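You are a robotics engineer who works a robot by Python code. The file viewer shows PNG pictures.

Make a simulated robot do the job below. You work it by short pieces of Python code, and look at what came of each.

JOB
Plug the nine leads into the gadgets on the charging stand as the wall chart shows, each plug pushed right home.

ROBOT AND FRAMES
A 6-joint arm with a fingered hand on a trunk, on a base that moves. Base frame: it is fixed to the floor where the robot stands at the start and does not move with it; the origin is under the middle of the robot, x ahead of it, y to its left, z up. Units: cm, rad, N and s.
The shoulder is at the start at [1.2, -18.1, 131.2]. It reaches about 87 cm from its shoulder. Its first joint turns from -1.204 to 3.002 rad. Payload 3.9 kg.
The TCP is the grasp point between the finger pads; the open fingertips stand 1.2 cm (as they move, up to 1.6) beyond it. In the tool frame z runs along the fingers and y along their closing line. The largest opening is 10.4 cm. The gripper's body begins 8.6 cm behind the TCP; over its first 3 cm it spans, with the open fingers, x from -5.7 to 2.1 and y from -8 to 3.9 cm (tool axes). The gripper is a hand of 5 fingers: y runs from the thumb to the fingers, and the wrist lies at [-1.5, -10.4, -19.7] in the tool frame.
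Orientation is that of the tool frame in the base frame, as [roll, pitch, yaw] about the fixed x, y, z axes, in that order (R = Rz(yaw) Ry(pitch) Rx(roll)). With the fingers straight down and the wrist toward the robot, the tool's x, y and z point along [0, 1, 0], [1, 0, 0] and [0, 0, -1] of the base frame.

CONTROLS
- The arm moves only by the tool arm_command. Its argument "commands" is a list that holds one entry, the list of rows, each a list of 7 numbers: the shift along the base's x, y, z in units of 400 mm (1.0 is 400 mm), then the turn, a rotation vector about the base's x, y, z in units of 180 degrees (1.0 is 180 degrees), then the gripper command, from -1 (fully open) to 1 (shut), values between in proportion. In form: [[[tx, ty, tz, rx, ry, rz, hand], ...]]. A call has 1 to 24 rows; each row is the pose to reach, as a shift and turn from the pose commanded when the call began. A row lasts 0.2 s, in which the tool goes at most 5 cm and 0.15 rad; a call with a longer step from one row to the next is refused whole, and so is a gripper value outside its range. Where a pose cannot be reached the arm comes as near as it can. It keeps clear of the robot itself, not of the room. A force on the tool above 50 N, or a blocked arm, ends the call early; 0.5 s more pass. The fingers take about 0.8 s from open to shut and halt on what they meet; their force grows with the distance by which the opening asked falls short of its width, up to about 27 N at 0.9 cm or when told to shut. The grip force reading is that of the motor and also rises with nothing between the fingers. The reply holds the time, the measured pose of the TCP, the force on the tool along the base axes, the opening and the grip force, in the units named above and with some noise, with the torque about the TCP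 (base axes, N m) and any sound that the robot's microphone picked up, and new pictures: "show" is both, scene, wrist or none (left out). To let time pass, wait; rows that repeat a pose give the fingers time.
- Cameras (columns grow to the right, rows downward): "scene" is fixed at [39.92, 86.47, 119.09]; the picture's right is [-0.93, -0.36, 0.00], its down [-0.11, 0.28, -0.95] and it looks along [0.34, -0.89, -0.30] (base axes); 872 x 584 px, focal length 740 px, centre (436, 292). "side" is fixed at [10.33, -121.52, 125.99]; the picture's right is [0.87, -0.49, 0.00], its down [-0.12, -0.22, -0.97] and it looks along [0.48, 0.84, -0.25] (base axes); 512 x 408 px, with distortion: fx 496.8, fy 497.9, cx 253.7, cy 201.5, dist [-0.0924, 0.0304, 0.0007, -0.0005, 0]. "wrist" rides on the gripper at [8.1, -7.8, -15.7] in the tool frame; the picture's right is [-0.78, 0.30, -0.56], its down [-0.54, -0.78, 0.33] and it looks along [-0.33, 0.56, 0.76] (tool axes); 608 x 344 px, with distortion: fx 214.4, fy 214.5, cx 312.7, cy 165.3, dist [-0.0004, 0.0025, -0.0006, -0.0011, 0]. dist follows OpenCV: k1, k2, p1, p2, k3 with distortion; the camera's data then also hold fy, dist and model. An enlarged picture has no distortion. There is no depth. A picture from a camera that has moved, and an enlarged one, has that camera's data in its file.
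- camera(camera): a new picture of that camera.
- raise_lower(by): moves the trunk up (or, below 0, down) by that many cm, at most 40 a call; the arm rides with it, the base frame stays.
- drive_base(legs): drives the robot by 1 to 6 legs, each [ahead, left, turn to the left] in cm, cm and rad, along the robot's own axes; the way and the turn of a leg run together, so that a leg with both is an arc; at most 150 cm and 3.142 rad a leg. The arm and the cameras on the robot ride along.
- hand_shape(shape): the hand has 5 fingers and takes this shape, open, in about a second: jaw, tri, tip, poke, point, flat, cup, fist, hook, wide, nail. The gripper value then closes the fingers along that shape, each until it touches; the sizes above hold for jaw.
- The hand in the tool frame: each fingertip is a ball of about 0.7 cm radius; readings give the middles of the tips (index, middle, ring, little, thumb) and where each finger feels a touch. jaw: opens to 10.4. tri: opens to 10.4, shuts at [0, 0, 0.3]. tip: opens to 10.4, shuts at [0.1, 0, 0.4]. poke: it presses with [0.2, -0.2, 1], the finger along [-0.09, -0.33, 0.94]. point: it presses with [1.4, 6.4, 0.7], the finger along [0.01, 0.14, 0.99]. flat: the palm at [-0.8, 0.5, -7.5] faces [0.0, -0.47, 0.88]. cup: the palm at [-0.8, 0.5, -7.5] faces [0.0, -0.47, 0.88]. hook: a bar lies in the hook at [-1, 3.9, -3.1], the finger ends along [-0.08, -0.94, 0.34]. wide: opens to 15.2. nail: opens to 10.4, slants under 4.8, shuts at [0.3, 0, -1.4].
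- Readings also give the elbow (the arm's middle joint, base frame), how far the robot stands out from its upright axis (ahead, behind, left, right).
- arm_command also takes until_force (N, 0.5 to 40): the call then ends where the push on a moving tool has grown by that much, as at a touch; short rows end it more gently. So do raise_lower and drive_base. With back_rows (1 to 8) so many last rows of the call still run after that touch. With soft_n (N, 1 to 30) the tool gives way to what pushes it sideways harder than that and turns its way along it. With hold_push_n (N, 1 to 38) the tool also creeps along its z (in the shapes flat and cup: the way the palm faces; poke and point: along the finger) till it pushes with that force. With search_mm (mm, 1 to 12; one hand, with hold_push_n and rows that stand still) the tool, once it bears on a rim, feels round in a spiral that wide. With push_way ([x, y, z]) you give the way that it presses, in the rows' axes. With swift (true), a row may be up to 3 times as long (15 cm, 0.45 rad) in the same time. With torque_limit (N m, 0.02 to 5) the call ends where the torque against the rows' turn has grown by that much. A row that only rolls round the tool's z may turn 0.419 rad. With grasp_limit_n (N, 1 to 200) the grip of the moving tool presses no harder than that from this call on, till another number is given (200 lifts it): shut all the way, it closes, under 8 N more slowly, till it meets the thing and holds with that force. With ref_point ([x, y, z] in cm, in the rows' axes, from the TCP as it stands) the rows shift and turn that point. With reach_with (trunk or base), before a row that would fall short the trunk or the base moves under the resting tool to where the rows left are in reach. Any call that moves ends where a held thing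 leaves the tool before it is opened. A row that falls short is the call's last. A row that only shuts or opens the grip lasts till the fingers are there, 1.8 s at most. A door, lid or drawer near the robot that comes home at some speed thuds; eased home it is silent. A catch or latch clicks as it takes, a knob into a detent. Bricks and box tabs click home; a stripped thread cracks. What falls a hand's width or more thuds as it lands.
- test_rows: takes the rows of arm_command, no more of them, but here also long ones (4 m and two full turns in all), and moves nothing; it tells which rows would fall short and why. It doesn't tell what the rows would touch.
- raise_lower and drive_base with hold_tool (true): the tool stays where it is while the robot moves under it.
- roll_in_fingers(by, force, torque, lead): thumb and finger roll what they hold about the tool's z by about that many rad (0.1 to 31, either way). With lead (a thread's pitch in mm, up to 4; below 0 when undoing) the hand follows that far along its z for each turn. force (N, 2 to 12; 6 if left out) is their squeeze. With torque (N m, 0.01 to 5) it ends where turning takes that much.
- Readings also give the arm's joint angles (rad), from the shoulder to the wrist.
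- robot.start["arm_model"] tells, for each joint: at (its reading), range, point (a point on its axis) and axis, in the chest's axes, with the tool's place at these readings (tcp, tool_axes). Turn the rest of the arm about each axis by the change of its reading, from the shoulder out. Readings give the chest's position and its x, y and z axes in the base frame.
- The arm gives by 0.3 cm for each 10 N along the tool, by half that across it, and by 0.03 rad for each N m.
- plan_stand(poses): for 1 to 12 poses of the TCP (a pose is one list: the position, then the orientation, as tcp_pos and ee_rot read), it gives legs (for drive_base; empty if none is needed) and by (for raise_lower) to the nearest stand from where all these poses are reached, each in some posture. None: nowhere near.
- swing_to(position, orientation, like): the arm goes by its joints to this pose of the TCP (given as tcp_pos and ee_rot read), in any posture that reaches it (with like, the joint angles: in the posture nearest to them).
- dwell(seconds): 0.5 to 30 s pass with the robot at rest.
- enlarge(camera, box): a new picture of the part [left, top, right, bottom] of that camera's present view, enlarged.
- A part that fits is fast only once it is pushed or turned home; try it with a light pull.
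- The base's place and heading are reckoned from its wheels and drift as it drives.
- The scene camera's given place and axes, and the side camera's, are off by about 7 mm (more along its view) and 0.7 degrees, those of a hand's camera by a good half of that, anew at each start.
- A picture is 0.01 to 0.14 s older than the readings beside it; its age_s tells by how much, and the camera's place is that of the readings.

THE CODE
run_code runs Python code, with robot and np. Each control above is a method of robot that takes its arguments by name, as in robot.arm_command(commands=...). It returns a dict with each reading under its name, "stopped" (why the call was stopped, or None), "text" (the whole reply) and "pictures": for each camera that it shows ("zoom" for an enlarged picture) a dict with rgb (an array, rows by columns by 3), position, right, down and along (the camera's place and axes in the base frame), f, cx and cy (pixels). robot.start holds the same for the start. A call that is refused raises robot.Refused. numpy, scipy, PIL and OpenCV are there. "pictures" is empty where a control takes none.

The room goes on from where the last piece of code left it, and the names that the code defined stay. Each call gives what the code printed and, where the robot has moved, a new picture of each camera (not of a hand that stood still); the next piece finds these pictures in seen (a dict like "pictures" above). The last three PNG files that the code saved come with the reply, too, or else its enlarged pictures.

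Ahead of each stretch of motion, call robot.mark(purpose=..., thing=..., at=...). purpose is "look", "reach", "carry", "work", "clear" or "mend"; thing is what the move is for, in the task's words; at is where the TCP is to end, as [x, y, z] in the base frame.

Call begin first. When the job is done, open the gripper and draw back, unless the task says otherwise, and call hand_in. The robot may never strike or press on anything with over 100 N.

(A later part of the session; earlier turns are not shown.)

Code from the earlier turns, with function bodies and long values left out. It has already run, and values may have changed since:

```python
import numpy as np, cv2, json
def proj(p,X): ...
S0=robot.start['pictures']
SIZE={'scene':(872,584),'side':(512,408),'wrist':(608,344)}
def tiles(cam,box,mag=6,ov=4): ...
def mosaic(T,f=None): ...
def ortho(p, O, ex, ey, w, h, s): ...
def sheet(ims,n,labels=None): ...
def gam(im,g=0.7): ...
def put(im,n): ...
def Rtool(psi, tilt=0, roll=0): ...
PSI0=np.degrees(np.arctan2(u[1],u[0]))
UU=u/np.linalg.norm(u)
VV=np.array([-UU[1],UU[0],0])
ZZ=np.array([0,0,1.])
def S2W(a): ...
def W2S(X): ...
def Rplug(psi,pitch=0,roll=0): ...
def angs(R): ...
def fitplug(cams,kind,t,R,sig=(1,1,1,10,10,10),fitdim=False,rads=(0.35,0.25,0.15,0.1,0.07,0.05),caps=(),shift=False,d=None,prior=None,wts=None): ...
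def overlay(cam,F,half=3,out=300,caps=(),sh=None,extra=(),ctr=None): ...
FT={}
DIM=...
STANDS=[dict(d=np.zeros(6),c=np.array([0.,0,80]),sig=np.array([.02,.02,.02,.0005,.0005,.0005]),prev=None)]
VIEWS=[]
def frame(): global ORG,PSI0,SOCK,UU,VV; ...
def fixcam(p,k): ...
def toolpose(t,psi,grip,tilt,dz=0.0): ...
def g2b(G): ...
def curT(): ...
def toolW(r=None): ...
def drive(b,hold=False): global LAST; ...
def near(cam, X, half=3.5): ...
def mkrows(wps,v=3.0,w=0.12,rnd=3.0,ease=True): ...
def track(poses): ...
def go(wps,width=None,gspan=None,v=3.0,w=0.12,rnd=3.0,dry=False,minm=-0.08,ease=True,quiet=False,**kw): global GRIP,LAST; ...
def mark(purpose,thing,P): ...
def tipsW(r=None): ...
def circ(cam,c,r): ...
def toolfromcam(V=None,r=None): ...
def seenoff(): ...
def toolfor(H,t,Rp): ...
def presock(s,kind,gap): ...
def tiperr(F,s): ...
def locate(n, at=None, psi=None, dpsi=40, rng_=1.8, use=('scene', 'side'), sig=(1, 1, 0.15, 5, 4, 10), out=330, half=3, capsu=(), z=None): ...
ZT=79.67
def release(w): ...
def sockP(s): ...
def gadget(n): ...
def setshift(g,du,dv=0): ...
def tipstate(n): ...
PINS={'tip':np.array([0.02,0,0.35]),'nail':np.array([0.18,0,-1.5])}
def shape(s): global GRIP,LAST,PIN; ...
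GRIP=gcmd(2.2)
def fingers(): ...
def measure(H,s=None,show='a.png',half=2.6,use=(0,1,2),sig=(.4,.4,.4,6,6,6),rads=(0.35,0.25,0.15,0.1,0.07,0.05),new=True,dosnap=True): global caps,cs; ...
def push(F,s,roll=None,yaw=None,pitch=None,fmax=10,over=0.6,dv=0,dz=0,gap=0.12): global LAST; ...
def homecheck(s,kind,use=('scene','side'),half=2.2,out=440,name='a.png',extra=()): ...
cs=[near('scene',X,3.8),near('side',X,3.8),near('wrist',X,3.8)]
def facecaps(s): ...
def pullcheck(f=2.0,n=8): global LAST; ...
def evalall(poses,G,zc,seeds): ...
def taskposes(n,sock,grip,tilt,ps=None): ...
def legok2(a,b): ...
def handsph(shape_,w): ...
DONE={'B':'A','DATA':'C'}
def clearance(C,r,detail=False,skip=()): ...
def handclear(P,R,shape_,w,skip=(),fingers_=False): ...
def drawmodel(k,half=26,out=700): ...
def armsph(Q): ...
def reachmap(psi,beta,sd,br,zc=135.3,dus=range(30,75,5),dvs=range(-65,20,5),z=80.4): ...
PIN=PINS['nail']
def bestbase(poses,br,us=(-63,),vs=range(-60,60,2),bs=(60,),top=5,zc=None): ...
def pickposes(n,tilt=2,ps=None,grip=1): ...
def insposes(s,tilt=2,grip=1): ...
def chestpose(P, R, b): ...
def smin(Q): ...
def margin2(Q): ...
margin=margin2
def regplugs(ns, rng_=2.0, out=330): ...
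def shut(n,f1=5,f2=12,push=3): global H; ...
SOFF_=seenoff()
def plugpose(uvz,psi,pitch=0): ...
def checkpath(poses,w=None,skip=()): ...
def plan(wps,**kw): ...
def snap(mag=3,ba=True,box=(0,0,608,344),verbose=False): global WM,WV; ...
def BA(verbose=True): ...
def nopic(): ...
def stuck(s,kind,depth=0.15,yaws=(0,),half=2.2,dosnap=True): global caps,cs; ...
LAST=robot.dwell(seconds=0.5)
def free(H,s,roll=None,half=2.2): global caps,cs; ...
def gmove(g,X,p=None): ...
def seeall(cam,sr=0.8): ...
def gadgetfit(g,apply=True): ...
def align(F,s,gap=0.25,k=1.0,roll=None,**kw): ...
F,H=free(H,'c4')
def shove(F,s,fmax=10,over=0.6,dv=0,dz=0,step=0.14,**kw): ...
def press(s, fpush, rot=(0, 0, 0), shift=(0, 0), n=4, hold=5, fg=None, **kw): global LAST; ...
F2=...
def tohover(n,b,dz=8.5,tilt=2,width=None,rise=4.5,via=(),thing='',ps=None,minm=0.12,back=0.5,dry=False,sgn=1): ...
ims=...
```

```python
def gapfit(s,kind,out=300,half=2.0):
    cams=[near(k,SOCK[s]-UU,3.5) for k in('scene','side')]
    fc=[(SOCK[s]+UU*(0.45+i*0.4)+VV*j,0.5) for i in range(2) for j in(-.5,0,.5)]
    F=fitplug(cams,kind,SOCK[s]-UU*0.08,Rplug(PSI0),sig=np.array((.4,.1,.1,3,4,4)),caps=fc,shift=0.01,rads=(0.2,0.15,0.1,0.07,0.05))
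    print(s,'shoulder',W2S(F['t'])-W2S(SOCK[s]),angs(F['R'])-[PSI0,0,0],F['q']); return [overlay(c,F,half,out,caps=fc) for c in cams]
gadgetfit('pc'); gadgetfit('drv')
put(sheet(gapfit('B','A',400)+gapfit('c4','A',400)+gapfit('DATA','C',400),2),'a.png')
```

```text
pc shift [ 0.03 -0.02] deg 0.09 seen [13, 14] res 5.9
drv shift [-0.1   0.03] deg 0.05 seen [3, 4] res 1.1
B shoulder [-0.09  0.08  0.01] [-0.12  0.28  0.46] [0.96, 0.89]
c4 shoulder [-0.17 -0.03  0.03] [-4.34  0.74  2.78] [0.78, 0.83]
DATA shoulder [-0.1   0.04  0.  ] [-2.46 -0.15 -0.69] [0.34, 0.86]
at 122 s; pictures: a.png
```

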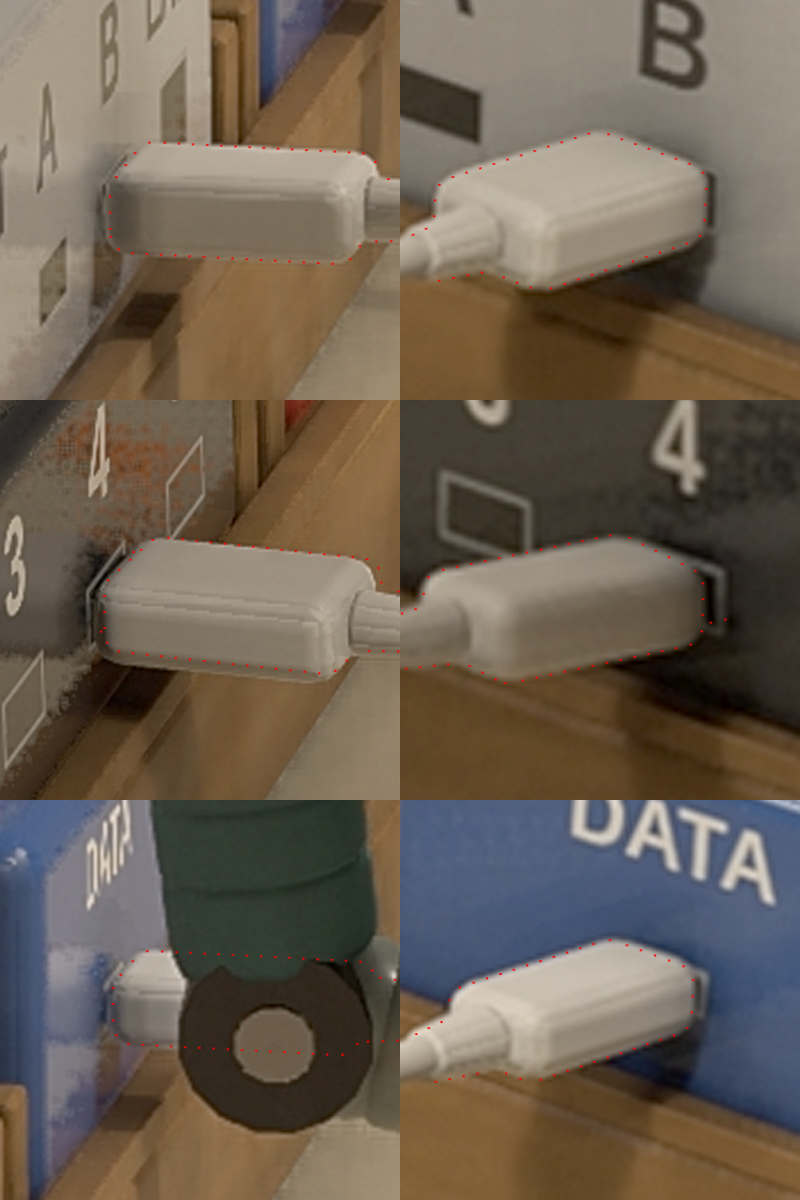

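```python
GB=1.7
def down(n,tilt,gb=None,dy=0.05,dpsi=0,push=3,width=None,roll=0,hz0=None):
    global SOFF_,LAST
    F=FT[n]; ps=angs(F['R'])[0]; t0=F['t'].copy(); t0[2]=ZT+(hz0 or (0.62 if LAST['shape']=='nail' else 0.82))
    if gb: t0=t0-Rplug(ps)[:,0]*(gb-GB)
    h=Rplug(ps)[:,0]; R=Rtool(ps+dpsi,tilt,roll); SOFF_=seenoff(); P=t0-h*GB-R@PIN-SOFF_+R[:,1]*dy; P0_,R0_=toolW(); hz=P0_[2]-P[2]
    wps=([(P+ZZ*min(2.8,hz*0.7),R)] if hz>1.6 else [])+[(P+ZZ*0.15,R)]
    m,ac,hc=plan(wps,w=width); assert m>0 and ac>1
    go(wps,v=1.3,w=0.1,rnd=1.0,quiet=True,width=width,minm=-0.02)
    for i in range(3):
        LAST=robot.arm_command(commands=[[[0,0,0,0,0,0,GRIP]]*(4 if i==0 else 3)],hold_push_n=push,push_way=[0,0,-1])
        tz=(tipsW()[[0,4]]+SOFF_)[:,2]-ZT; print('   press',LAST['ft_force'],'tips over table',tz,'touch',LAST.get('touch'))
        if LAST['ft_force'][2]>push*0.6: break
    return tz
tz=down('w2B',2); assert tz.max()<0.95
shut('w2B'); assert 0.75<LAST['gripper_width']<1.2
P0_,R0_=toolW(); P1,R1=toolfor(H,presock('cIN','C',0.8),Rplug(PSI0)); P1=P1-SOFF_
wps=[(P0_+ZZ*3,R0_),plugpose((-6,-29,84.5),-35),(P1-UU*1.2,R1),(P1,R1)]
m,ac,hc=plan(wps); assert m>0.05 and ac>1.5
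mark('carry','USB-C plug of the white lead to mini computer IN',P1)
go(wps,v=1.2,rnd=2.5,grasp_limit_n=12); assert not LAST['stopped']
F,H=free(H,'cIN')
```

```text
rows 7 margin 0.39 at 0 arm clear 5.6 hand clear (1.39, -1, [0.2, 4.1, -2.8]) at 6 end q [-0.41  1.    0.85 -1.51  1.51  0.33]
   off target [-0.11  0.04 -0.07] [ 0.12 -0.01  0.31]
   press [-0.4, -0.9, 3.7] tips over table [0.64 0.72] touch [[0.55, 1.51, -0.67], None, None, None, [-0.01, -2.03, -0.69]]
{'clock': 126.2, 'stopped': None, 'tcp_pos': [72.4, -27.33, 79.34], 'ft_force': [0.1, -0.2, 1.3], 'moment': [0.0, 0.05, 0.0], 'gripper_width': 1.09, 'finger_force': 4.8, 'joint angles': [-0.424, 1.0, 0.0, 0.866, -1.503, 1.501, 0.332]} tips [0.33, 1.05, -1.39] [0.14, -1.63, -1.53]
    ['mean force: [-1.17, 0.01, 3.29]', 'touch: [[0.32, 0.85, -0.86], -, -, -, [0.32, -0.93, -1.5]]', "joints allow a turn about the tool's z of: [1.571, -2.618]"]
   in hand [ 1.91 -0.25 -1.14]
   rows 17 margin 0.34 at 9 arm clear 6.2 hand clear (2.03, 7, [0.4, -3.5, -5.0]) at 16 end q [-0.39  1.12  1.21 -2.3   1.54 -0.61]
{'clock': 130.5, 'stopped': None, 'tcp_pos': [81.11, -25.31, 82.78], 'ft_force': [-0.1, 1.4, -0.5], 'moment': [0.01, -0.04, -0.01], 'gripper_width': 0.8, 'finger_force': 12.0, 'joint angles': [-0.393, 1.122, 0.0, 1.227, -2.292, 1.539, -0.59]} tips [0.33, 1.05, -1.39] [0.26, -1.26, -1.65]
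    ['touch: [[0.18, 0.47, -1.12], -, -, -, [0.11, -0.72, -1.15]]', "joints allow a turn about the tool's z of: [3.142, -1.396]"]
   off target [ 0.04  0.05 -0.16] [ 0.25  0.06 -0.44]
landmarks 7 err mrad [0.1  0.14] base [-63.89 -19.23] 69.0 n [-0.01  0.01  0.02] [-0.04 -0.08  0.  ]
TIP u,v,z [-0.68 -0.12 -0.07] yaw,pitch,roll [-0.91  1.04  3.77] q [0.96, 0.81, 0.93] | in hand [ 1.95 -0.06 -1.1 ] [-0.85 -0.98  2.93]
at 131 s; pictures: scene, wrist, side, a.png
```

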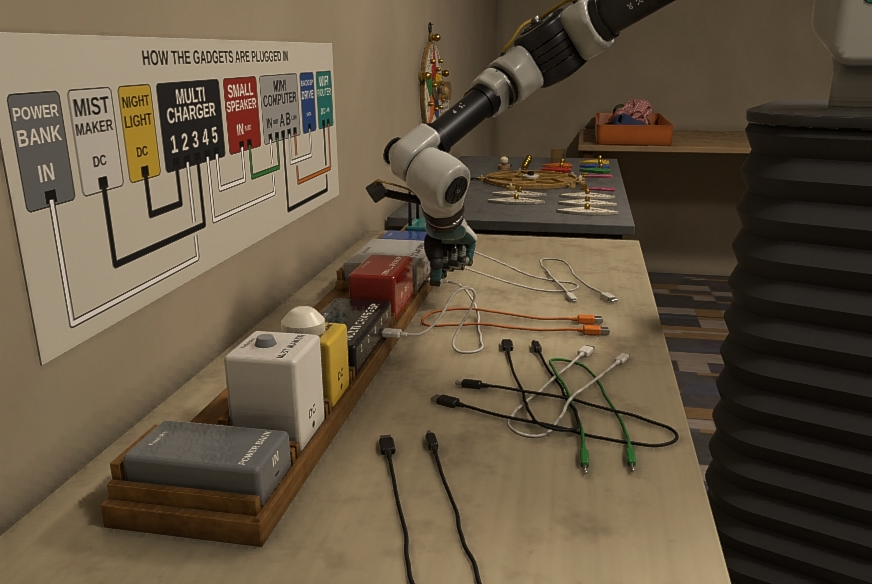

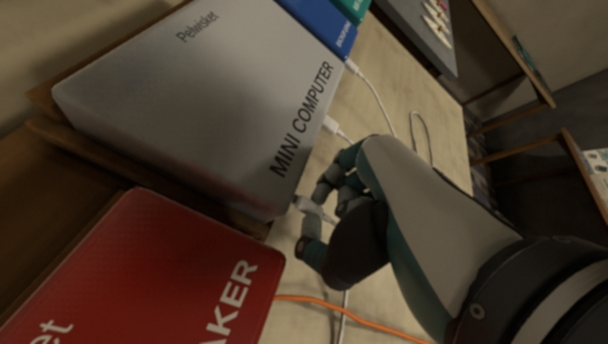

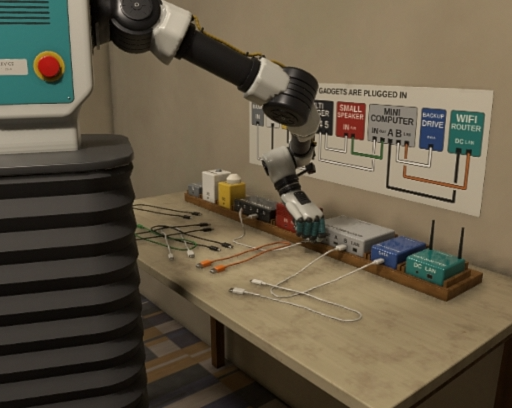

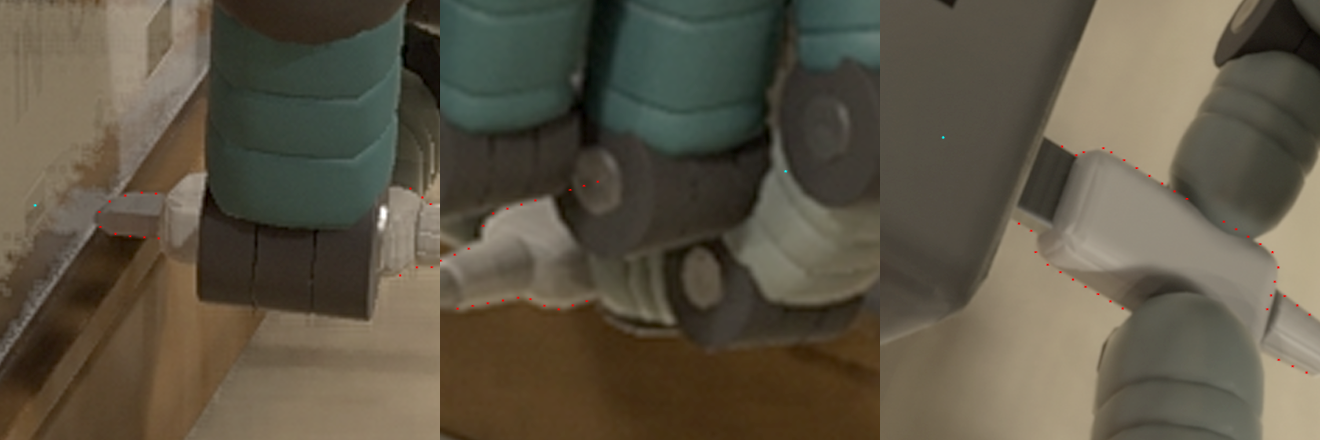

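```python
def insert(s,tol=0.07,f1=7,f2=13,fg=20,maxal=2,roll=None,first=True):
    global F,H,F2
    k=H['kind']; nl=DIM[k][3]
    if first: mark('work','line up and push the plug into '+s,toolW()[0]+UU*(nl-tiperr(F,s)[0]))
    for i in range(maxal):
        e=tiperr(F,s); a=angs(F['R'])-[PSI0,0,0]
        if e[0]>-0.5 and max(abs(e[1]),abs(e[2]))<tol+0.03 and max(abs(a[0]),abs(a[1]))<3.5 and (k in 'DJ' or abs(a[2])<3.5): break
        align(F,s,0.25,k=0.85,roll=roll); F,H=free(H,s)
    e=tiperr(F,s)
    if max(abs(e[1]),abs(e[2]))>0.16: print('not lined up'); return False
    if shove(F,s,fmax=f1,over=0.2): return True
    F2=stuck(s,k,yaws=(-5,0,5),depth=nl-0.5); return finish(s,f2,fg)
def finish(s,f2=13,fg=20,need=None):
    k=F2['kind']; nl=DIM[k][3]; e=tiperr(F2,s); a=angs(F2['R'])-[PSI0,0,0]
    if e[0]<(need or nl-0.62) or abs(a[0])>12 or max(abs(e[1]),abs(e[2]))>0.12: print('not in far enough'); return False
    return press(s,f2,rot=(-a[0]*0.8,-a[1]*0.6,0 if k in 'DJ' else -a[2]*0.7),fg=fg,n=3,hold=6)
ok=insert('cIN'); print(ok)
if ok: homecheck('cIN','C',name='b.png')
```

```text
off target [ 0.1   0.18 -0.05] [ 0.01 -0.25  0.14]
landmarks 9 err mrad [0.08 0.24] base [-63.87 -19.21] 69.0 n [-0.03  0.05 -0.04] [ 0.05 -0.03  0.03]
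TIP u,v,z [-0.15  0.08  0.08] yaw,pitch,roll [-1.87  0.35 -0.01] q [0.91, 0.84, 0.8] | in hand [ 1.99 -0.02 -1.11] [-2.83 -1.03  2.81]
tcp [ -2.28 -28.35  82.37] force u,v,z [-2.1   0.97  0.4 ] width 0.78 grip 11.8 stopped in row 8: the force on the tool changed by as much as was asked; the commanded pose now lies on the row's line, as far along as the tool got ['touch: [[0.27, 0.4, -1.2], -, -, -, [0.26, -0.83, -1.4]]']
tool from home u,v,z [-0.39 -0.23 -0.  ]
landmarks 9 err mrad [0.34 0.63] base [-63.91 -19.26] 69.1 n [0.   0.08 0.02] [ 0.05  0.03 -0.15]
shoulder [-0.54 -0.09 -0.03] yaw,pitch,roll [0.39 0.45 2.56] [0.79, 0.88, 0.84] tip [ 0.15 -0.08 -0.03] in hand [ 1.86 -0.09 -1.12] tips [0.45, 1.02, -1.38] [0.18, -1.36, -1.52]
tcp [ -2.05 -28.34  82.43] force u,v,z [-12.23  -0.29   0.2 ] width 0.65 grip 20.1 None ['touch: [[0.31, 0.49, -1.27], -, -, -, [0.17, -0.64, -1.44]]']
False
at 136 s; pictures: scene, wrist, side, a.png
```

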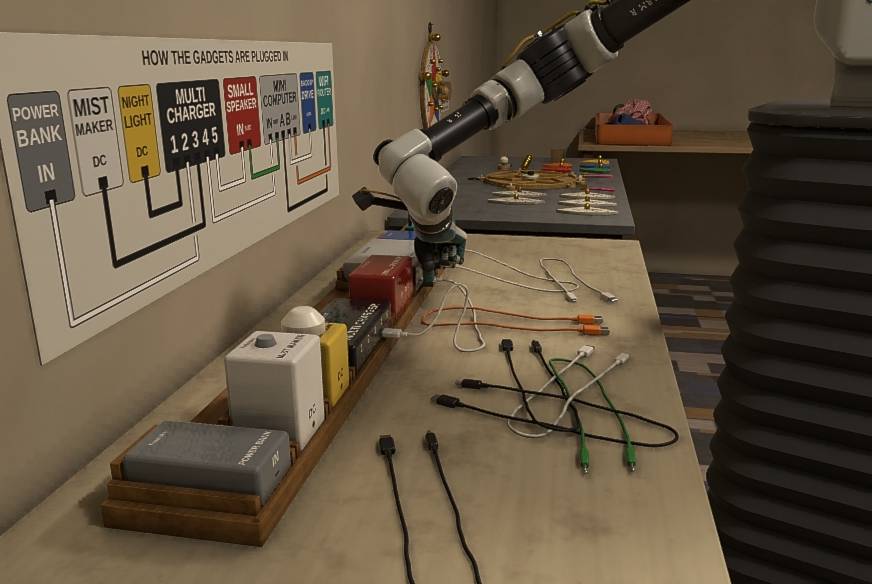

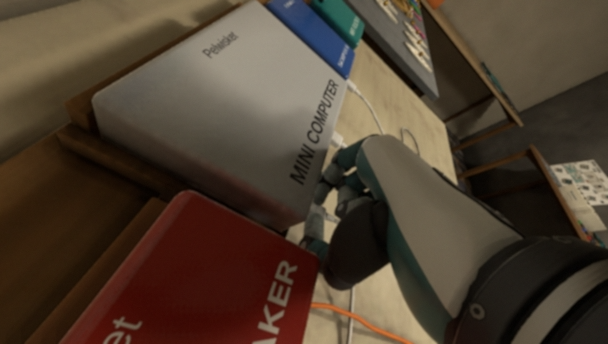

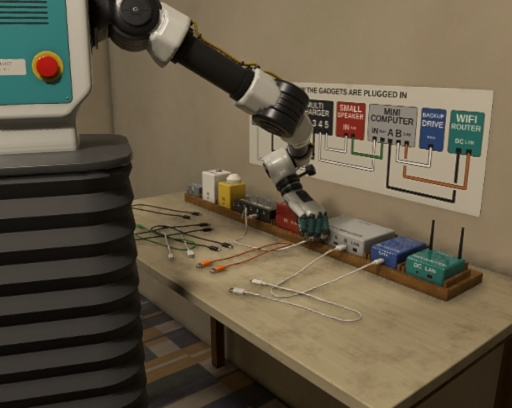

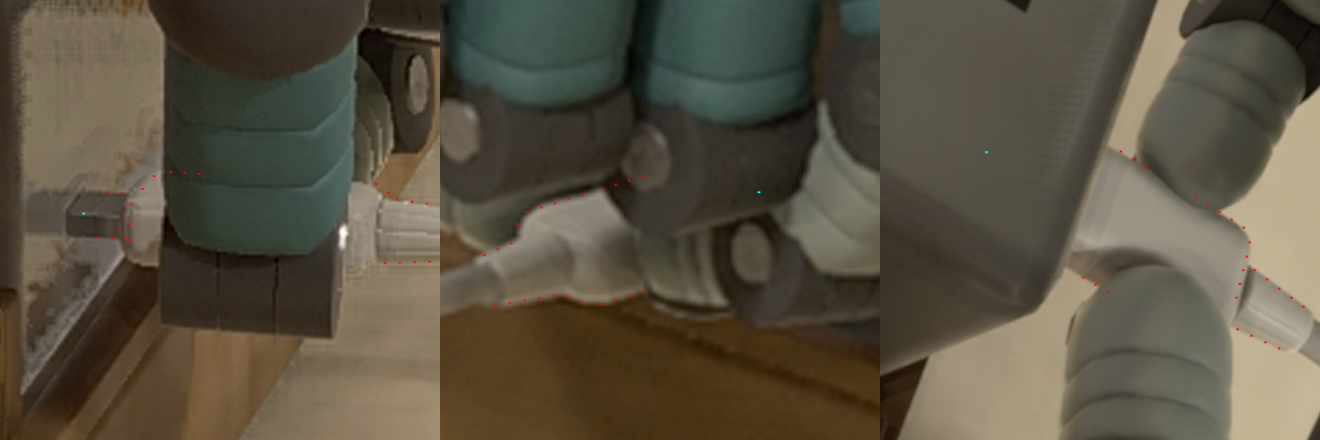

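```python
VIEWS.pop(); gadgetfit('pc')
F2=stuck('cIN','C',yaws=(-3,3),depth=0.15); print(LAST['moment'])
```

```text
pc shift [ 0.07 -0.  ] deg -0.1 seen [1, 9] res 1.4
landmarks 9 err mrad [0.14 0.35] base [-63.9  -19.21] 69.0 n [ 0.03 -0.04  0.06] [0.   0.04 0.  ]
shoulder [-0.34 -0.08 -0.02] yaw,pitch,roll [ 4.46 -1.75  5.49] [0.93, 0.81, 0.95] tip [ 0.35 -0.03 -0.04] in hand [ 1.63 -0.17 -1.12] tips [0.39, 0.92, -1.43] [0.07, -1.25, -1.6]
[0.07, -0.19, 0.01]
at 136 s; pictures: a.png
```

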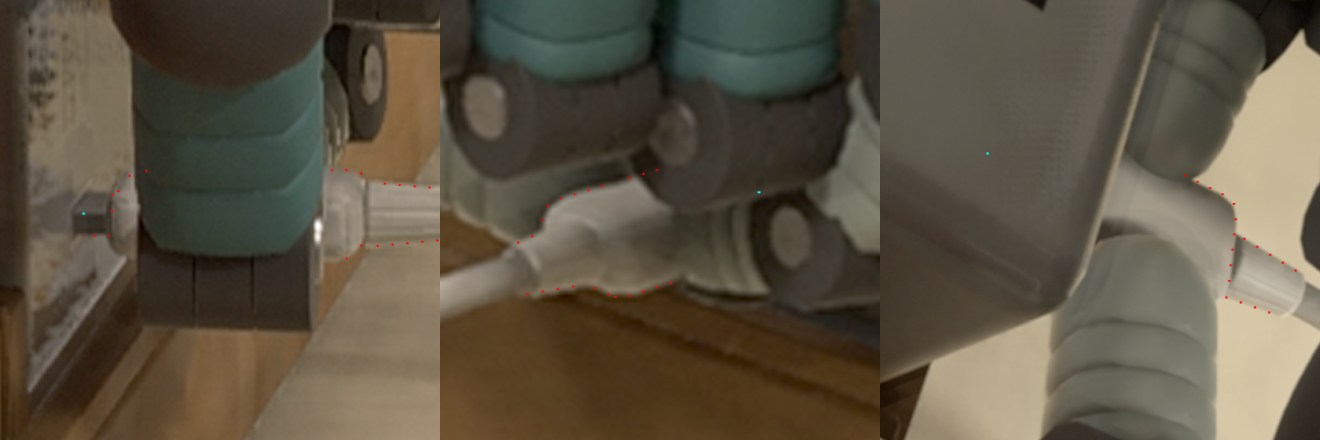

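```python
ok=finish('cIN',15,22); print(ok)
if ok: homecheck('cIN','C')
else: F2=stuck('cIN','C',yaws=(-3,3),depth=0.4)
```

```text
tcp [ -1.59 -28.29  82.54] force u,v,z [-14.82   0.77   2.  ] width 0.65 grip 21.3 None ['touch: [[0.23, 0.5, -1.31], -, -, -, [0.2, -0.76, -1.46]]', 'heard: snap']
True
at 138 s; pictures: scene, wrist, side, a.png
```

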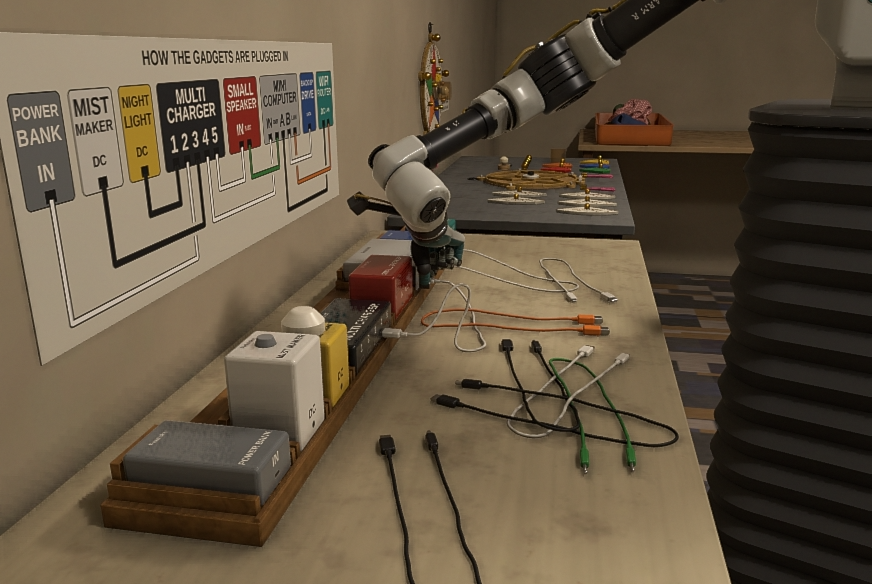

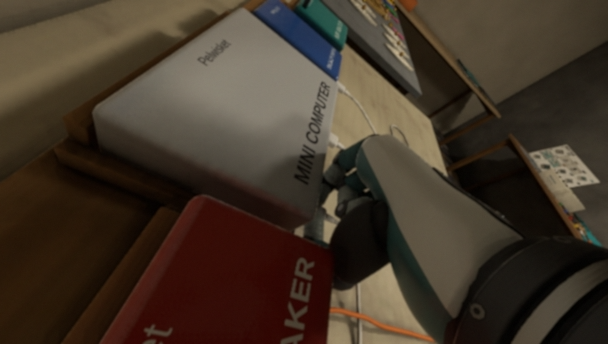

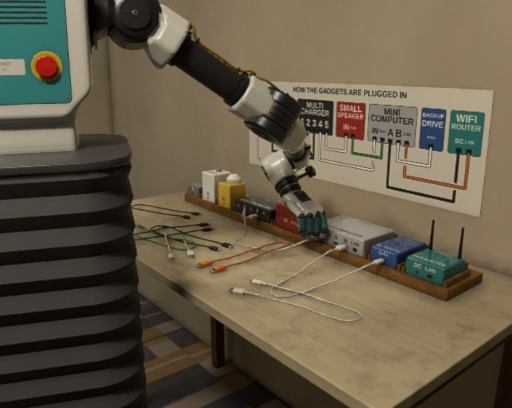

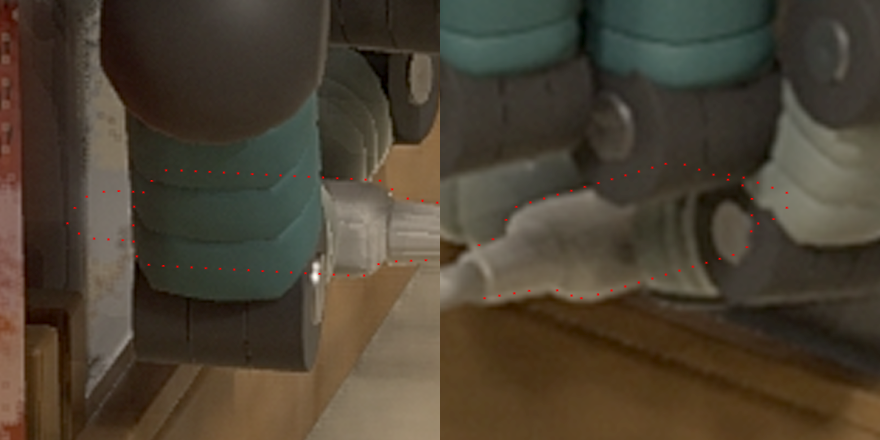

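```python
DONE['cIN']='C'
mark('work','light pull on the plug in mini computer IN',toolW()[0]-UU*0.4)
pullcheck(2.0,9)
mark('clear','let go of the plug in mini computer IN',toolW()[0]+ZZ*4)
release(1.9)
def tablemap(cam,v0=-70,v1=45,u0=-40,u1=3,s=12,z=79.95,mag=3):
    if cam=='wrist': c=WM
    else:
        b=fixcam(S0[cam],cam); uv=proj(b,[S2W([a,v,80]) for a in(u0,u1) for v in(v0,v1)]); W_,H_=SIZE[cam]
        c=fixcam(mosaic(tiles(cam,[max(0,uv[:,0].min()),max(0,uv[:,1].min()-15),min(W_,uv[:,0].max()),min(H_,uv[:,1].max())],mag)),cam)
    im=np.ascontiguousarray(gam(ortho(c,S2W([u1,v1,z]),-VV,-UU,v1-v0,u1-u0,s),0.8))
    for v in range(int(np.ceil(v0/5))*5,v1,5):
        x=int((v1-v)*s); cv2.putText(im,str(v),(x-6,10),0,0.35,(0,255,255),1)
        for a in range(int(np.ceil(u0/5))*5,u1,5): cv2.circle(im,(x,int((u1-a)*s)),1,(0,255,255),-1)
    for a in range(int(np.ceil(u0/5))*5,u1,5): cv2.putText(im,str(a),(1,int((u1-a)*s)+4),0,0.35,(0,255,255),1)
    return im
put(np.vstack([tablemap('scene'),tablemap('side')]),'a.png')
```

```text
pull: came back 0.64 force u 2.4 None ['mean force: [-0.25, 0.91, -0.32]']
{'clock': 141.4, 'stopped': None, 'tcp_pos': [82.13, -25.25, 82.84], 'ft_force': [0.0, 0.8, 0.0], 'moment': [0.02, 0.01, 0.0], 'gripper_width': 1.96, 'finger_force': 0.0, 'joint angles': [-0.162, 0.993, 0.0, 1.094, -2.576, 1.766, -0.679]} tips [0.28, 1.66, -1.33] [0.27, -1.65, -1.51]
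    ['mean force: [0.96, 0.1, -0.19]', "joints allow a turn about the tool's z of: [3.142, -1.745]"]
at 141 s; pictures: scene, wrist, side, a.png
```

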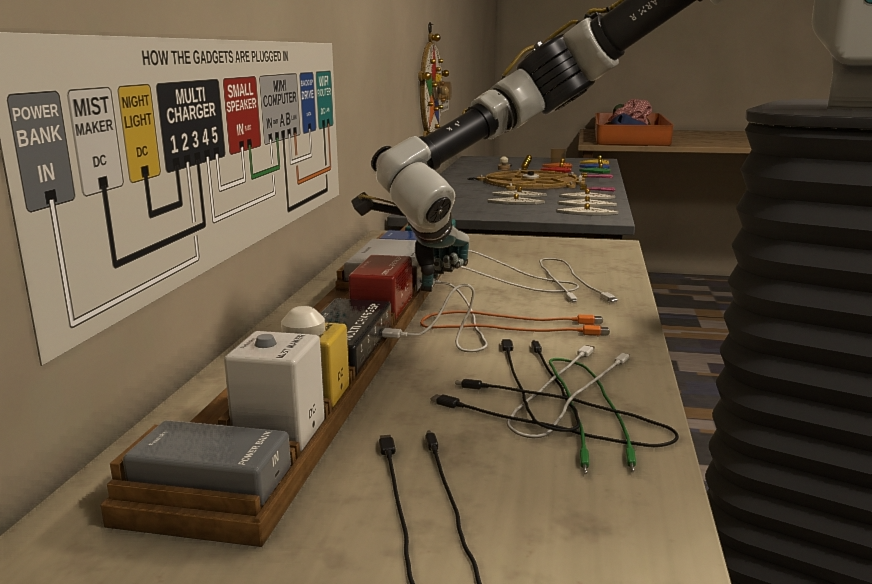

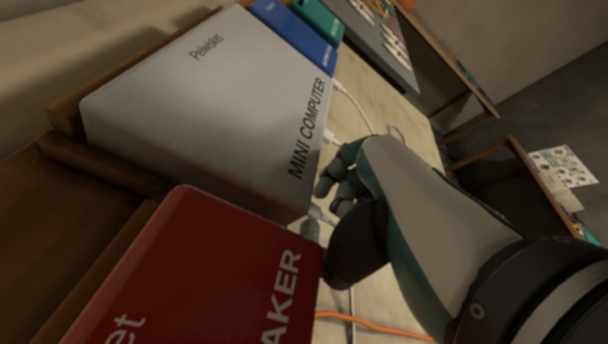

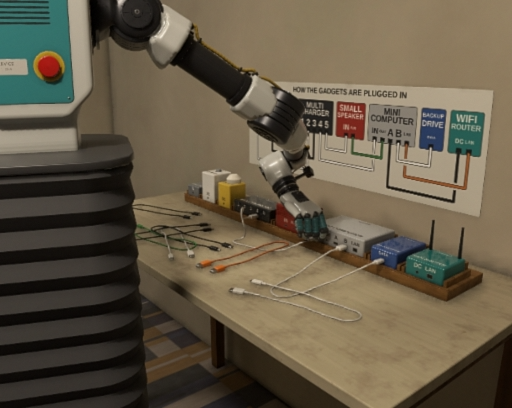

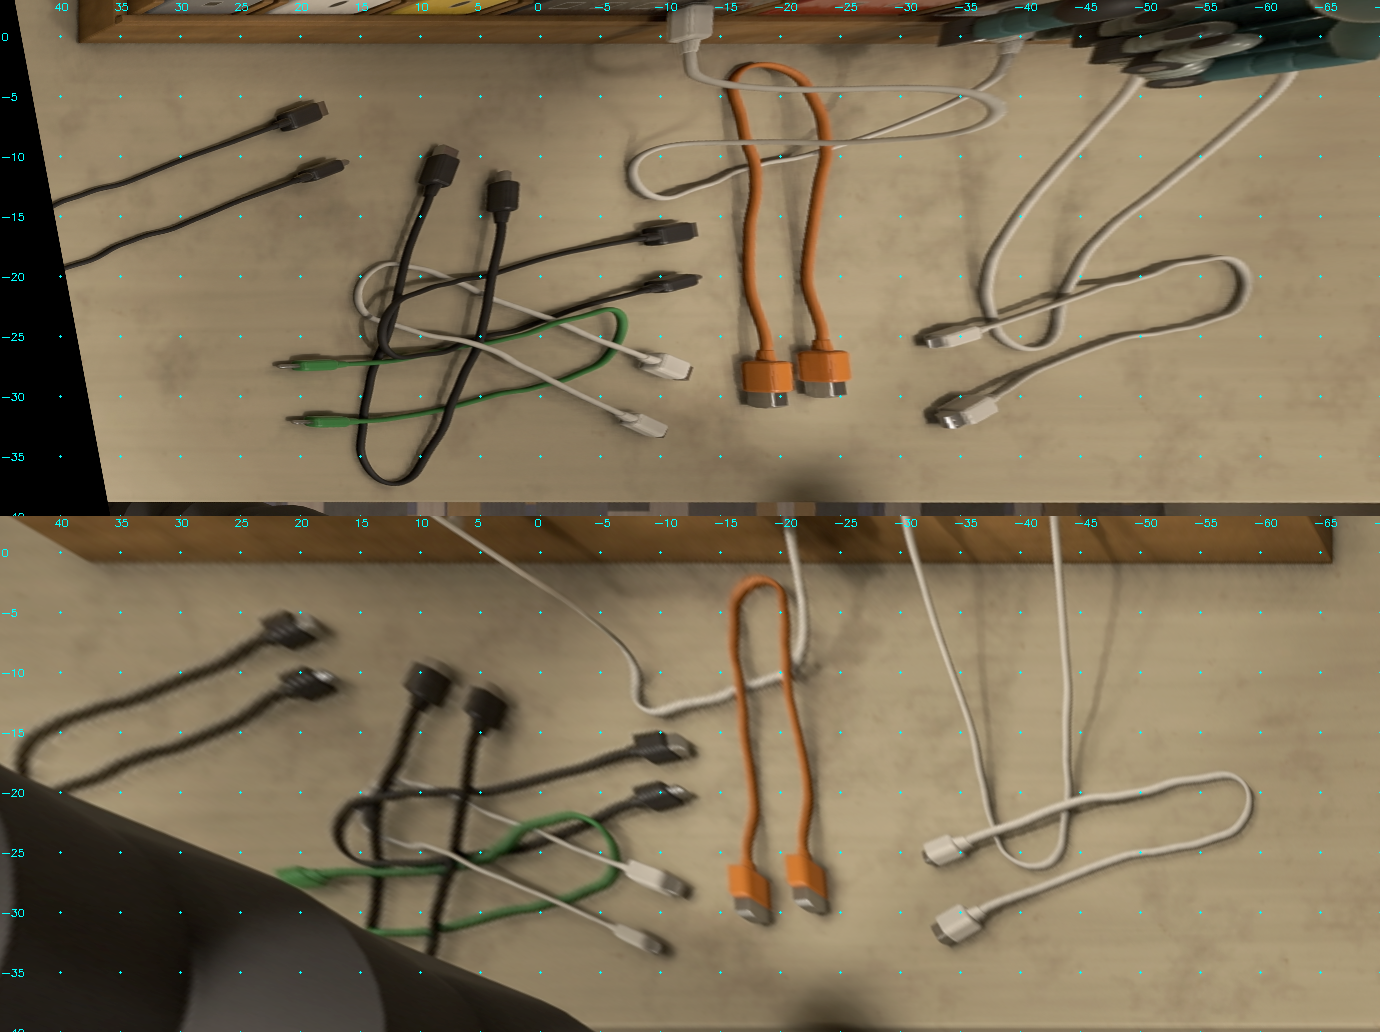

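```python
ims=locate('k3A',dpsi=10,rng_=0.8,sig=(1,1,.1,2,2,10))
PIN=PINS['tip']
o=bestbase(pickposes('k3A',4),'B',us=(-64,),bs=(69,),vs=range(-24,6,2),top=5); o=bestbase(insposes('A',4),'B',us=(-64,),bs=(69,),vs=range(-40,-10,2),top=4)
PIN=PINS['nail']
tohover('k3A',[-64,-8,69],dz=10,tilt=4,width=2.4,thing='USB-A plug of the black lead for mini computer A')
shape('tip')
snap()
ims=regplugs(['k3A']) if WV is not VIEWS[-1] else locate('k3A',dpsi=5,rng_=0.4,sig=(1,1,.1,2,2,10),use=('scene','side','wrist'))[-1:]
gadgetfit('pc'); put(np.hstack(gapfit('cIN','C',330)+ims),'a.png')
```

```text
k3A [-16.29 -11.42  80.1 ] [-79.78   0.    -0.42] [0.95, 0.91] 20.6
   [-64.  -6.  69.] 0.43 [-0.59  1.2   1.33 -1.4   1.46  0.61] [-0.37  0.96  1.12 -1.68  1.57  0.52]
   [-64.  -4.  69.] 0.39 [-0.73  1.27  1.34 -1.29  1.36  0.56] [-0.44  1.    1.13 -1.62  1.52  0.49]
   [-64.  -8.  69.] 0.39 [-0.47  1.13  1.31 -1.49  1.54  0.65] [-0.29  0.93  1.11 -1.74  1.61  0.54]
   [-64. -10.  69.] 0.35 [-0.37  1.07  1.29 -1.57  1.62  0.68] [-0.22  0.89  1.09 -1.79  1.65  0.56]
   [-64. -12.  69.] 0.31 [-0.27  1.02  1.27 -1.65  1.68  0.71] [-0.15  0.86  1.07 -1.85  1.69  0.58]
   [-64. -26.  69.] 0.44 [-0.47  1.2   1.35 -2.22  1.55 -0.47] [-0.52  1.31  1.33 -2.11  1.52 -0.49]
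   [-64. -24.  69.] 0.37 [-0.58  1.26  1.35 -2.14  1.46 -0.45] [-0.67  1.39  1.33 -2.    1.4  -0.46]
   [-64. -28.  69.] 0.37 [-0.38  1.14  1.34 -2.3   1.63 -0.49] [-0.4   1.23  1.32 -2.21  1.61 -0.51]
   [-64. -30.  69.] 0.31 [-0.29  1.09  1.33 -2.37  1.69 -0.52] [-0.29  1.17  1.31 -2.3   1.69 -0.54]
hover offsets 15 -4 3
   rows 13 margin 0.14 at 5 arm clear 7.7 hand clear (0.44, 17, [0.2, -2.0, -1.5]) at 0 end q [-0.68  1.34  1.36 -1.39  1.47  0.41]
   off target [ 0.01 -0.04 -0.09] [ 0.19 -0.18 -0.33]
{'clock': 146.3, 'stopped': None, 'tcp_pos': [68.81, -12.02, 88.87], 'ft_force': [-0.5, 0.3, 0.5], 'moment': [-0.01, -0.04, -0.01], 'gripper_width': 2.36, 'finger_force': 0.0, 'joint angles': [-0.716, 1.368, 0.0, 1.374, -1.36, 1.438, 0.417]} tips [0.12, 1.94, -1.29] [0.21, -1.99, -1.51]
base [-64.61  -7.84] 68.9
landmarks 2 err mrad [0.02 0.02] base [-64.36  -6.46] 67.9 n [ 0. -0. -0.] [0. 0. 0.]
k3A [-16.2  -11.29  80.08] [-80.47   0.18  -0.36] [0.49, 0.9, 0.83] 23.5
pc shift [-0.03 -0.08] deg 0.47 seen [10, 13] res 2.5
cIN shoulder [-0.06  0.03 -0.03] [-2.88  2.88 -1.02] [0.93, 0.91]
at 155 s; pictures: scene, wrist, side, a.png
```

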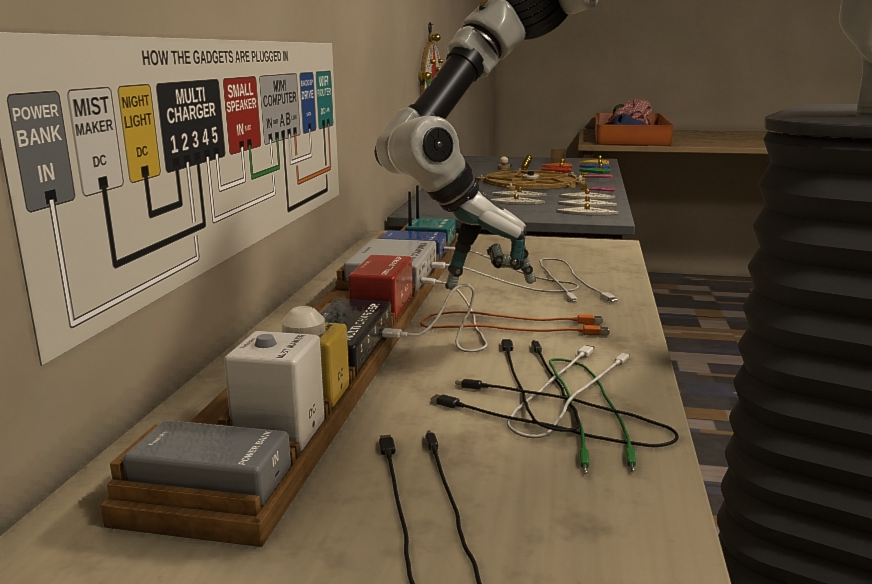

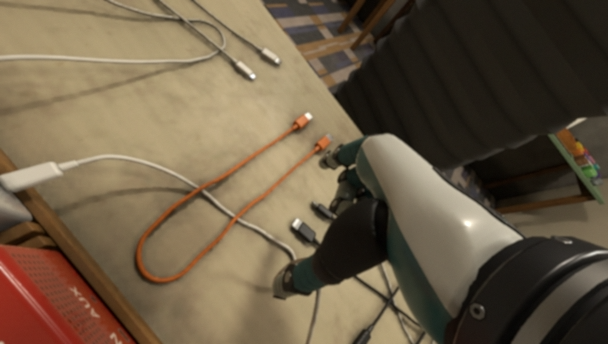

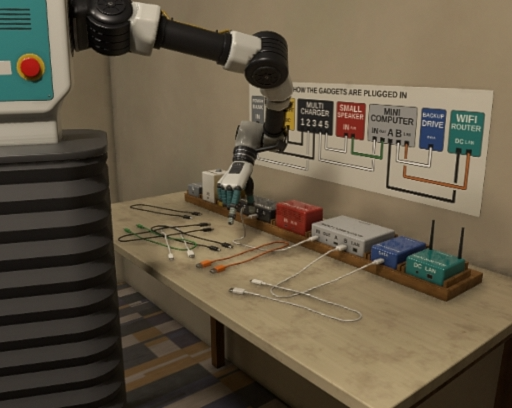

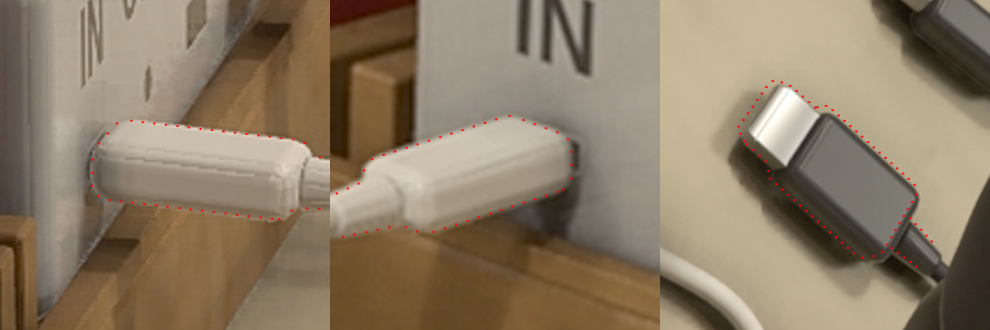

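```python
if VIEWS[-1] is WV: VIEWS.pop(); WV['n']=np.zeros(6)
_snap=snap
def snap(**kw):
    d0=STANDS[-1]['d'].copy(); first=not any(v['st']==len(STANDS)-1 for v in VIEWS)
    return _snap(**kw)
for n in('k3A','k3B','o1','o2'): locate(n,dpsi=15,rng_=1.0,sig=(1,1,.1,2,2,10))
ims=regplugs(['k3A','o1','o2'],1.0)
c=near('wrist',FT['k3A']['t']); Fd=fitplug([c,near('scene',FT['k3A']['t']),near('side',FT['k3A']['t'])],'A',FT['k3A']['t'],FT['k3A']['R'],sig=np.array((1,1,.1,1,1,5)),fitdim=True,shift=0.05,rads=(0.2,0.15,0.1,0.07,0.05),caps=fingers()); print(Fd['d'],Fd['q'],Fd['sh'])
put(np.hstack(ims),'a.png')
```

```text
k3A [-16.28 -11.42  80.1 ] [-79.78   0.    -0.44] [0.93, 0.91] 21.5
k3B [-20.3  -11.55  80.13] [-74.54  -0.34   0.54] [0.84, 0.9] 19.9
o1 [-29.59 -18.13  80.22] [-176.75   -0.4     1.35] [0.97, 0.91] 19.1
o2 [-28.73 -22.91  80.22] [-174.82   -0.19    0.64] [0.98, 0.74] 20.5
  wrist sees k3A off [0.12 0.3  0.  ] -0.7 [0.79]
  wrist sees o1 off [ 0.05  0.5  -0.  ] -1.2 [0.87]
  wrist sees o2 off [-0.02  0.51 -0.  ] -1.2 [0.95]
  stand [-0.82 -0.72 -0.38] 0.76 base [-64.53  -7.4 ] 68.7
[2.47 1.56 0.82 0.9  1.18 0.49] [0.84, 0.97, 0.91] [[-0.    0.  ]
 [-0.   -0.01]
 [ 0.   -0.  ]]
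at 171 s; pictures: a.png
```

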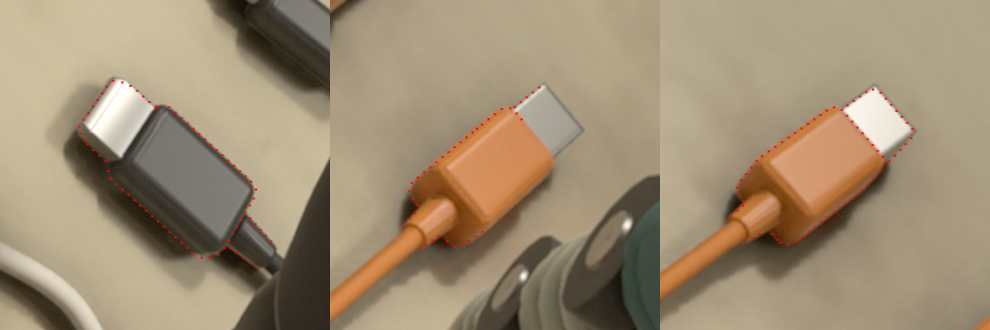

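```python
def down(n,tilt,gb=None,dy=0.05,dpsi=0,push=3,width=None,roll=0,hz0=None,hi=2.8):
    global SOFF_,LAST
    F=FT[n]; ps=angs(F['R'])[0]; t0=F['t'].copy(); t0[2]=ZT+(hz0 or (0.62 if LAST['shape']=='nail' else 0.8))
    if gb: t0=t0-Rplug(ps)[:,0]*(gb-GB)
    h=Rplug(ps)[:,0]; R=Rtool(ps+dpsi,tilt,roll); SOFF_=seenoff(); P=t0-h*GB-R@PIN-SOFF_+R[:,1]*dy; P0_,R0_=toolW(); hz=P0_[2]-P[2]
    wps=([(P+ZZ*min(hi,hz*0.7),R)] if hz>1.6 else [])+[(P+ZZ*0.15,R)]
    m,ac,hc=plan(wps,w=width); assert m>0 and ac>1
    big=width is not None and LAST['gripper_width']>6
    go(wps,v=0.8 if big else 1.3,w=0.1,rnd=1.0,quiet=True,width=width,gspan=(0,0.3 if big else 0.6),minm=-0.02)
    for i in range(3):
        LAST=robot.arm_command(commands=[[[0,0,0,0,0,0,GRIP]]*(4 if i==0 else 3)],hold_push_n=push,push_way=[0,0,-1])
        tz=(tipsW()[[0,4]]+SOFF_)[:,2]-ZT; print('   press',LAST['ft_force'],'tips over table',tz,'touch',LAST.get('touch'),'width',LAST['gripper_width'])
        if LAST['ft_force'][2]>push*0.6: break
    return tz
def lookdown(n,half=2.8):
    global cs
    snap(); X=toolfromcam()[0]+toolfromcam()[1]@PIN; cs=[near('scene',X,4),near('side',X,4),near('wrist',X,4)]; T=np.array(LAST['fingertips'])[[0,4]]@toolfromcam()[1].T+toolfromcam()[0]
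    put(np.hstack([overlay(c,FT[n],half,440,ctr=X,extra=[circ(c,T[0],0.68),circ(c,T[1],0.78)]) for c in cs]),'a.png'); tipstate(n)
tz=down('k3A',4,dy=0.15,push=4.5,width=2.3,roll=-2.5,hi=3.5)
lookdown('k3A')
```

```text
rows 7 margin 0.34 at 6 arm clear 5.4 hand clear (2.83, -1, [0.1, 3.2, -2.1]) at 6 end q [-0.28  0.93  1.1  -1.73  1.66  0.54]
   off target [ 0.05 -0.14  0.07] [-0.01 -0.01  0.09]
   press [-0.4, -0.5, 4.0] tips over table [0.84 0.77] touch [None, None, None, None, [0.34, -2.34, 1.2]] width 2.12
few landmarks []
   tips along, across, over table [-1.76 -1.91  0.83 -1.77  1.72  0.76]
at 177 s; pictures: scene, wrist, side, a.png
```

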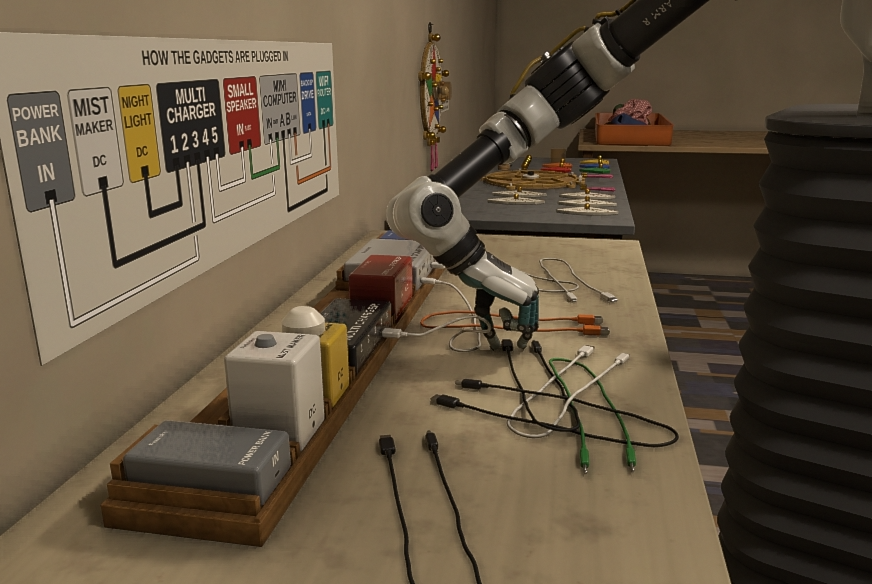

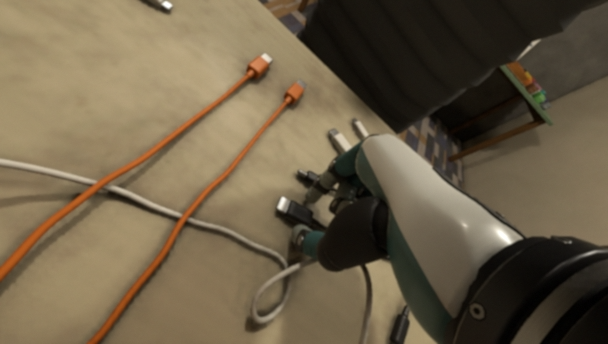

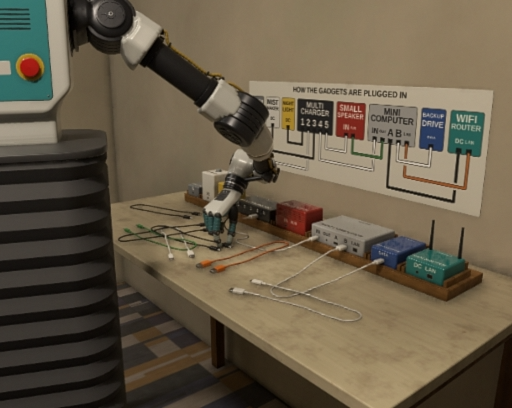

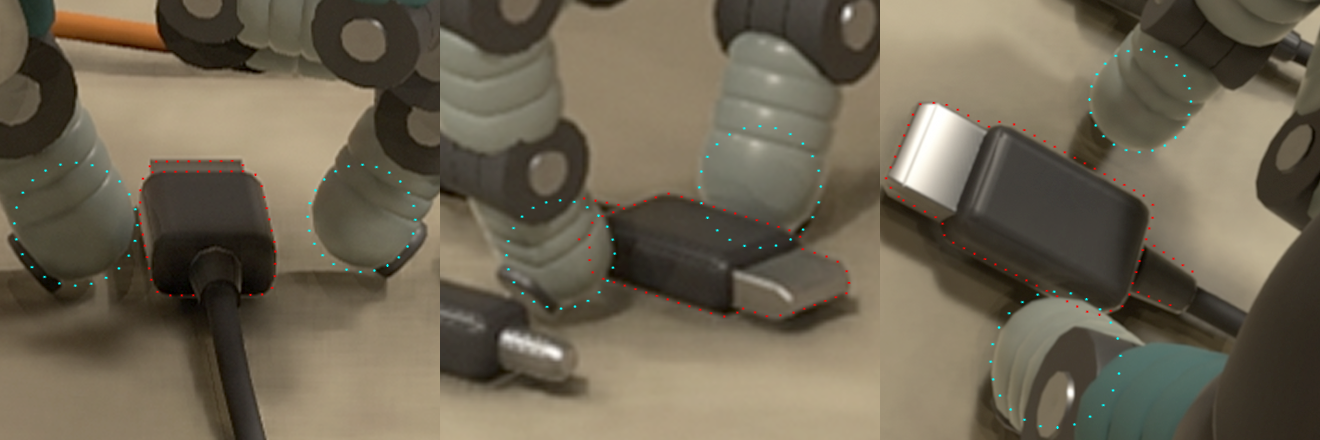

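```python
def shut(n,f1=5,push=3,roll=0):
    global H,LAST,GRIP
    Pt,Rt=toolW(); Pt=Pt+SOFF_; F=FT[n]; Rs,_=curT(); rv=Rs.T@Rplug(angs(F['R'])[0])[:,0]*roll/180
    rows=([[0,0,0,*(rv*a).tolist(),GRIP] for a in(0.6,1,1)] if roll else [])+[[0,0,0,*rv.tolist(),1.0]]*2
    LAST=robot.arm_command(commands=[rows],hold_push_n=push,grasp_limit_n=f1,push_way=[0,0,-1]); GRIP=1.0
    P2,R2=toolW(); P2=P2+SOFF_
    T=np.array(LAST['fingertips']); mid=(T[0]+T[4])/2; t=R2.T@(F['t']-P2); t[1]=mid[1]+0.04
    H=dict(t=t,R=R2.T@F['R'],kind=F['kind']); print('   shut: width',LAST['gripper_width'],'tips',T[0],T[4],'over table',(tipsW()[[0,4]]+SOFF_)[:,2]-ZT,'touch',LAST.get('touch'),'in hand',H['t'])
shut('k3A',8,4.5,roll=1.5)
assert 1.0<LAST['gripper_width']<1.5
PIN=PINS['tip']
mark('carry','USB-A plug of the black lead to mini computer A',sockP('A'))
P0_,R0_=toolW()
go([(P0_+ZZ*2.2,R0_)],v=0.8)
F,H2=measure(H,None,half=2.3)
```

```text
shut: width 0.58 tips [0.09 1.03 0.54] [-0.01 -1.59  0.39] over table [0.66 0.77] touch [[0.07, 0.54, 0.55], None, None, None, [0.16, -1.31, 0.61]] in hand [ 1.6  -0.24  0.86]
Traceback (most recent call last):
  File "code96", line 11, in <module>
    assert 1.0<LAST['gripper_width']<1.5
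           ^^^^^^^^^^^^^^^^^^^^^^^^^^^^^
AssertionError
at 179 s; pictures: scene, wrist, side
```

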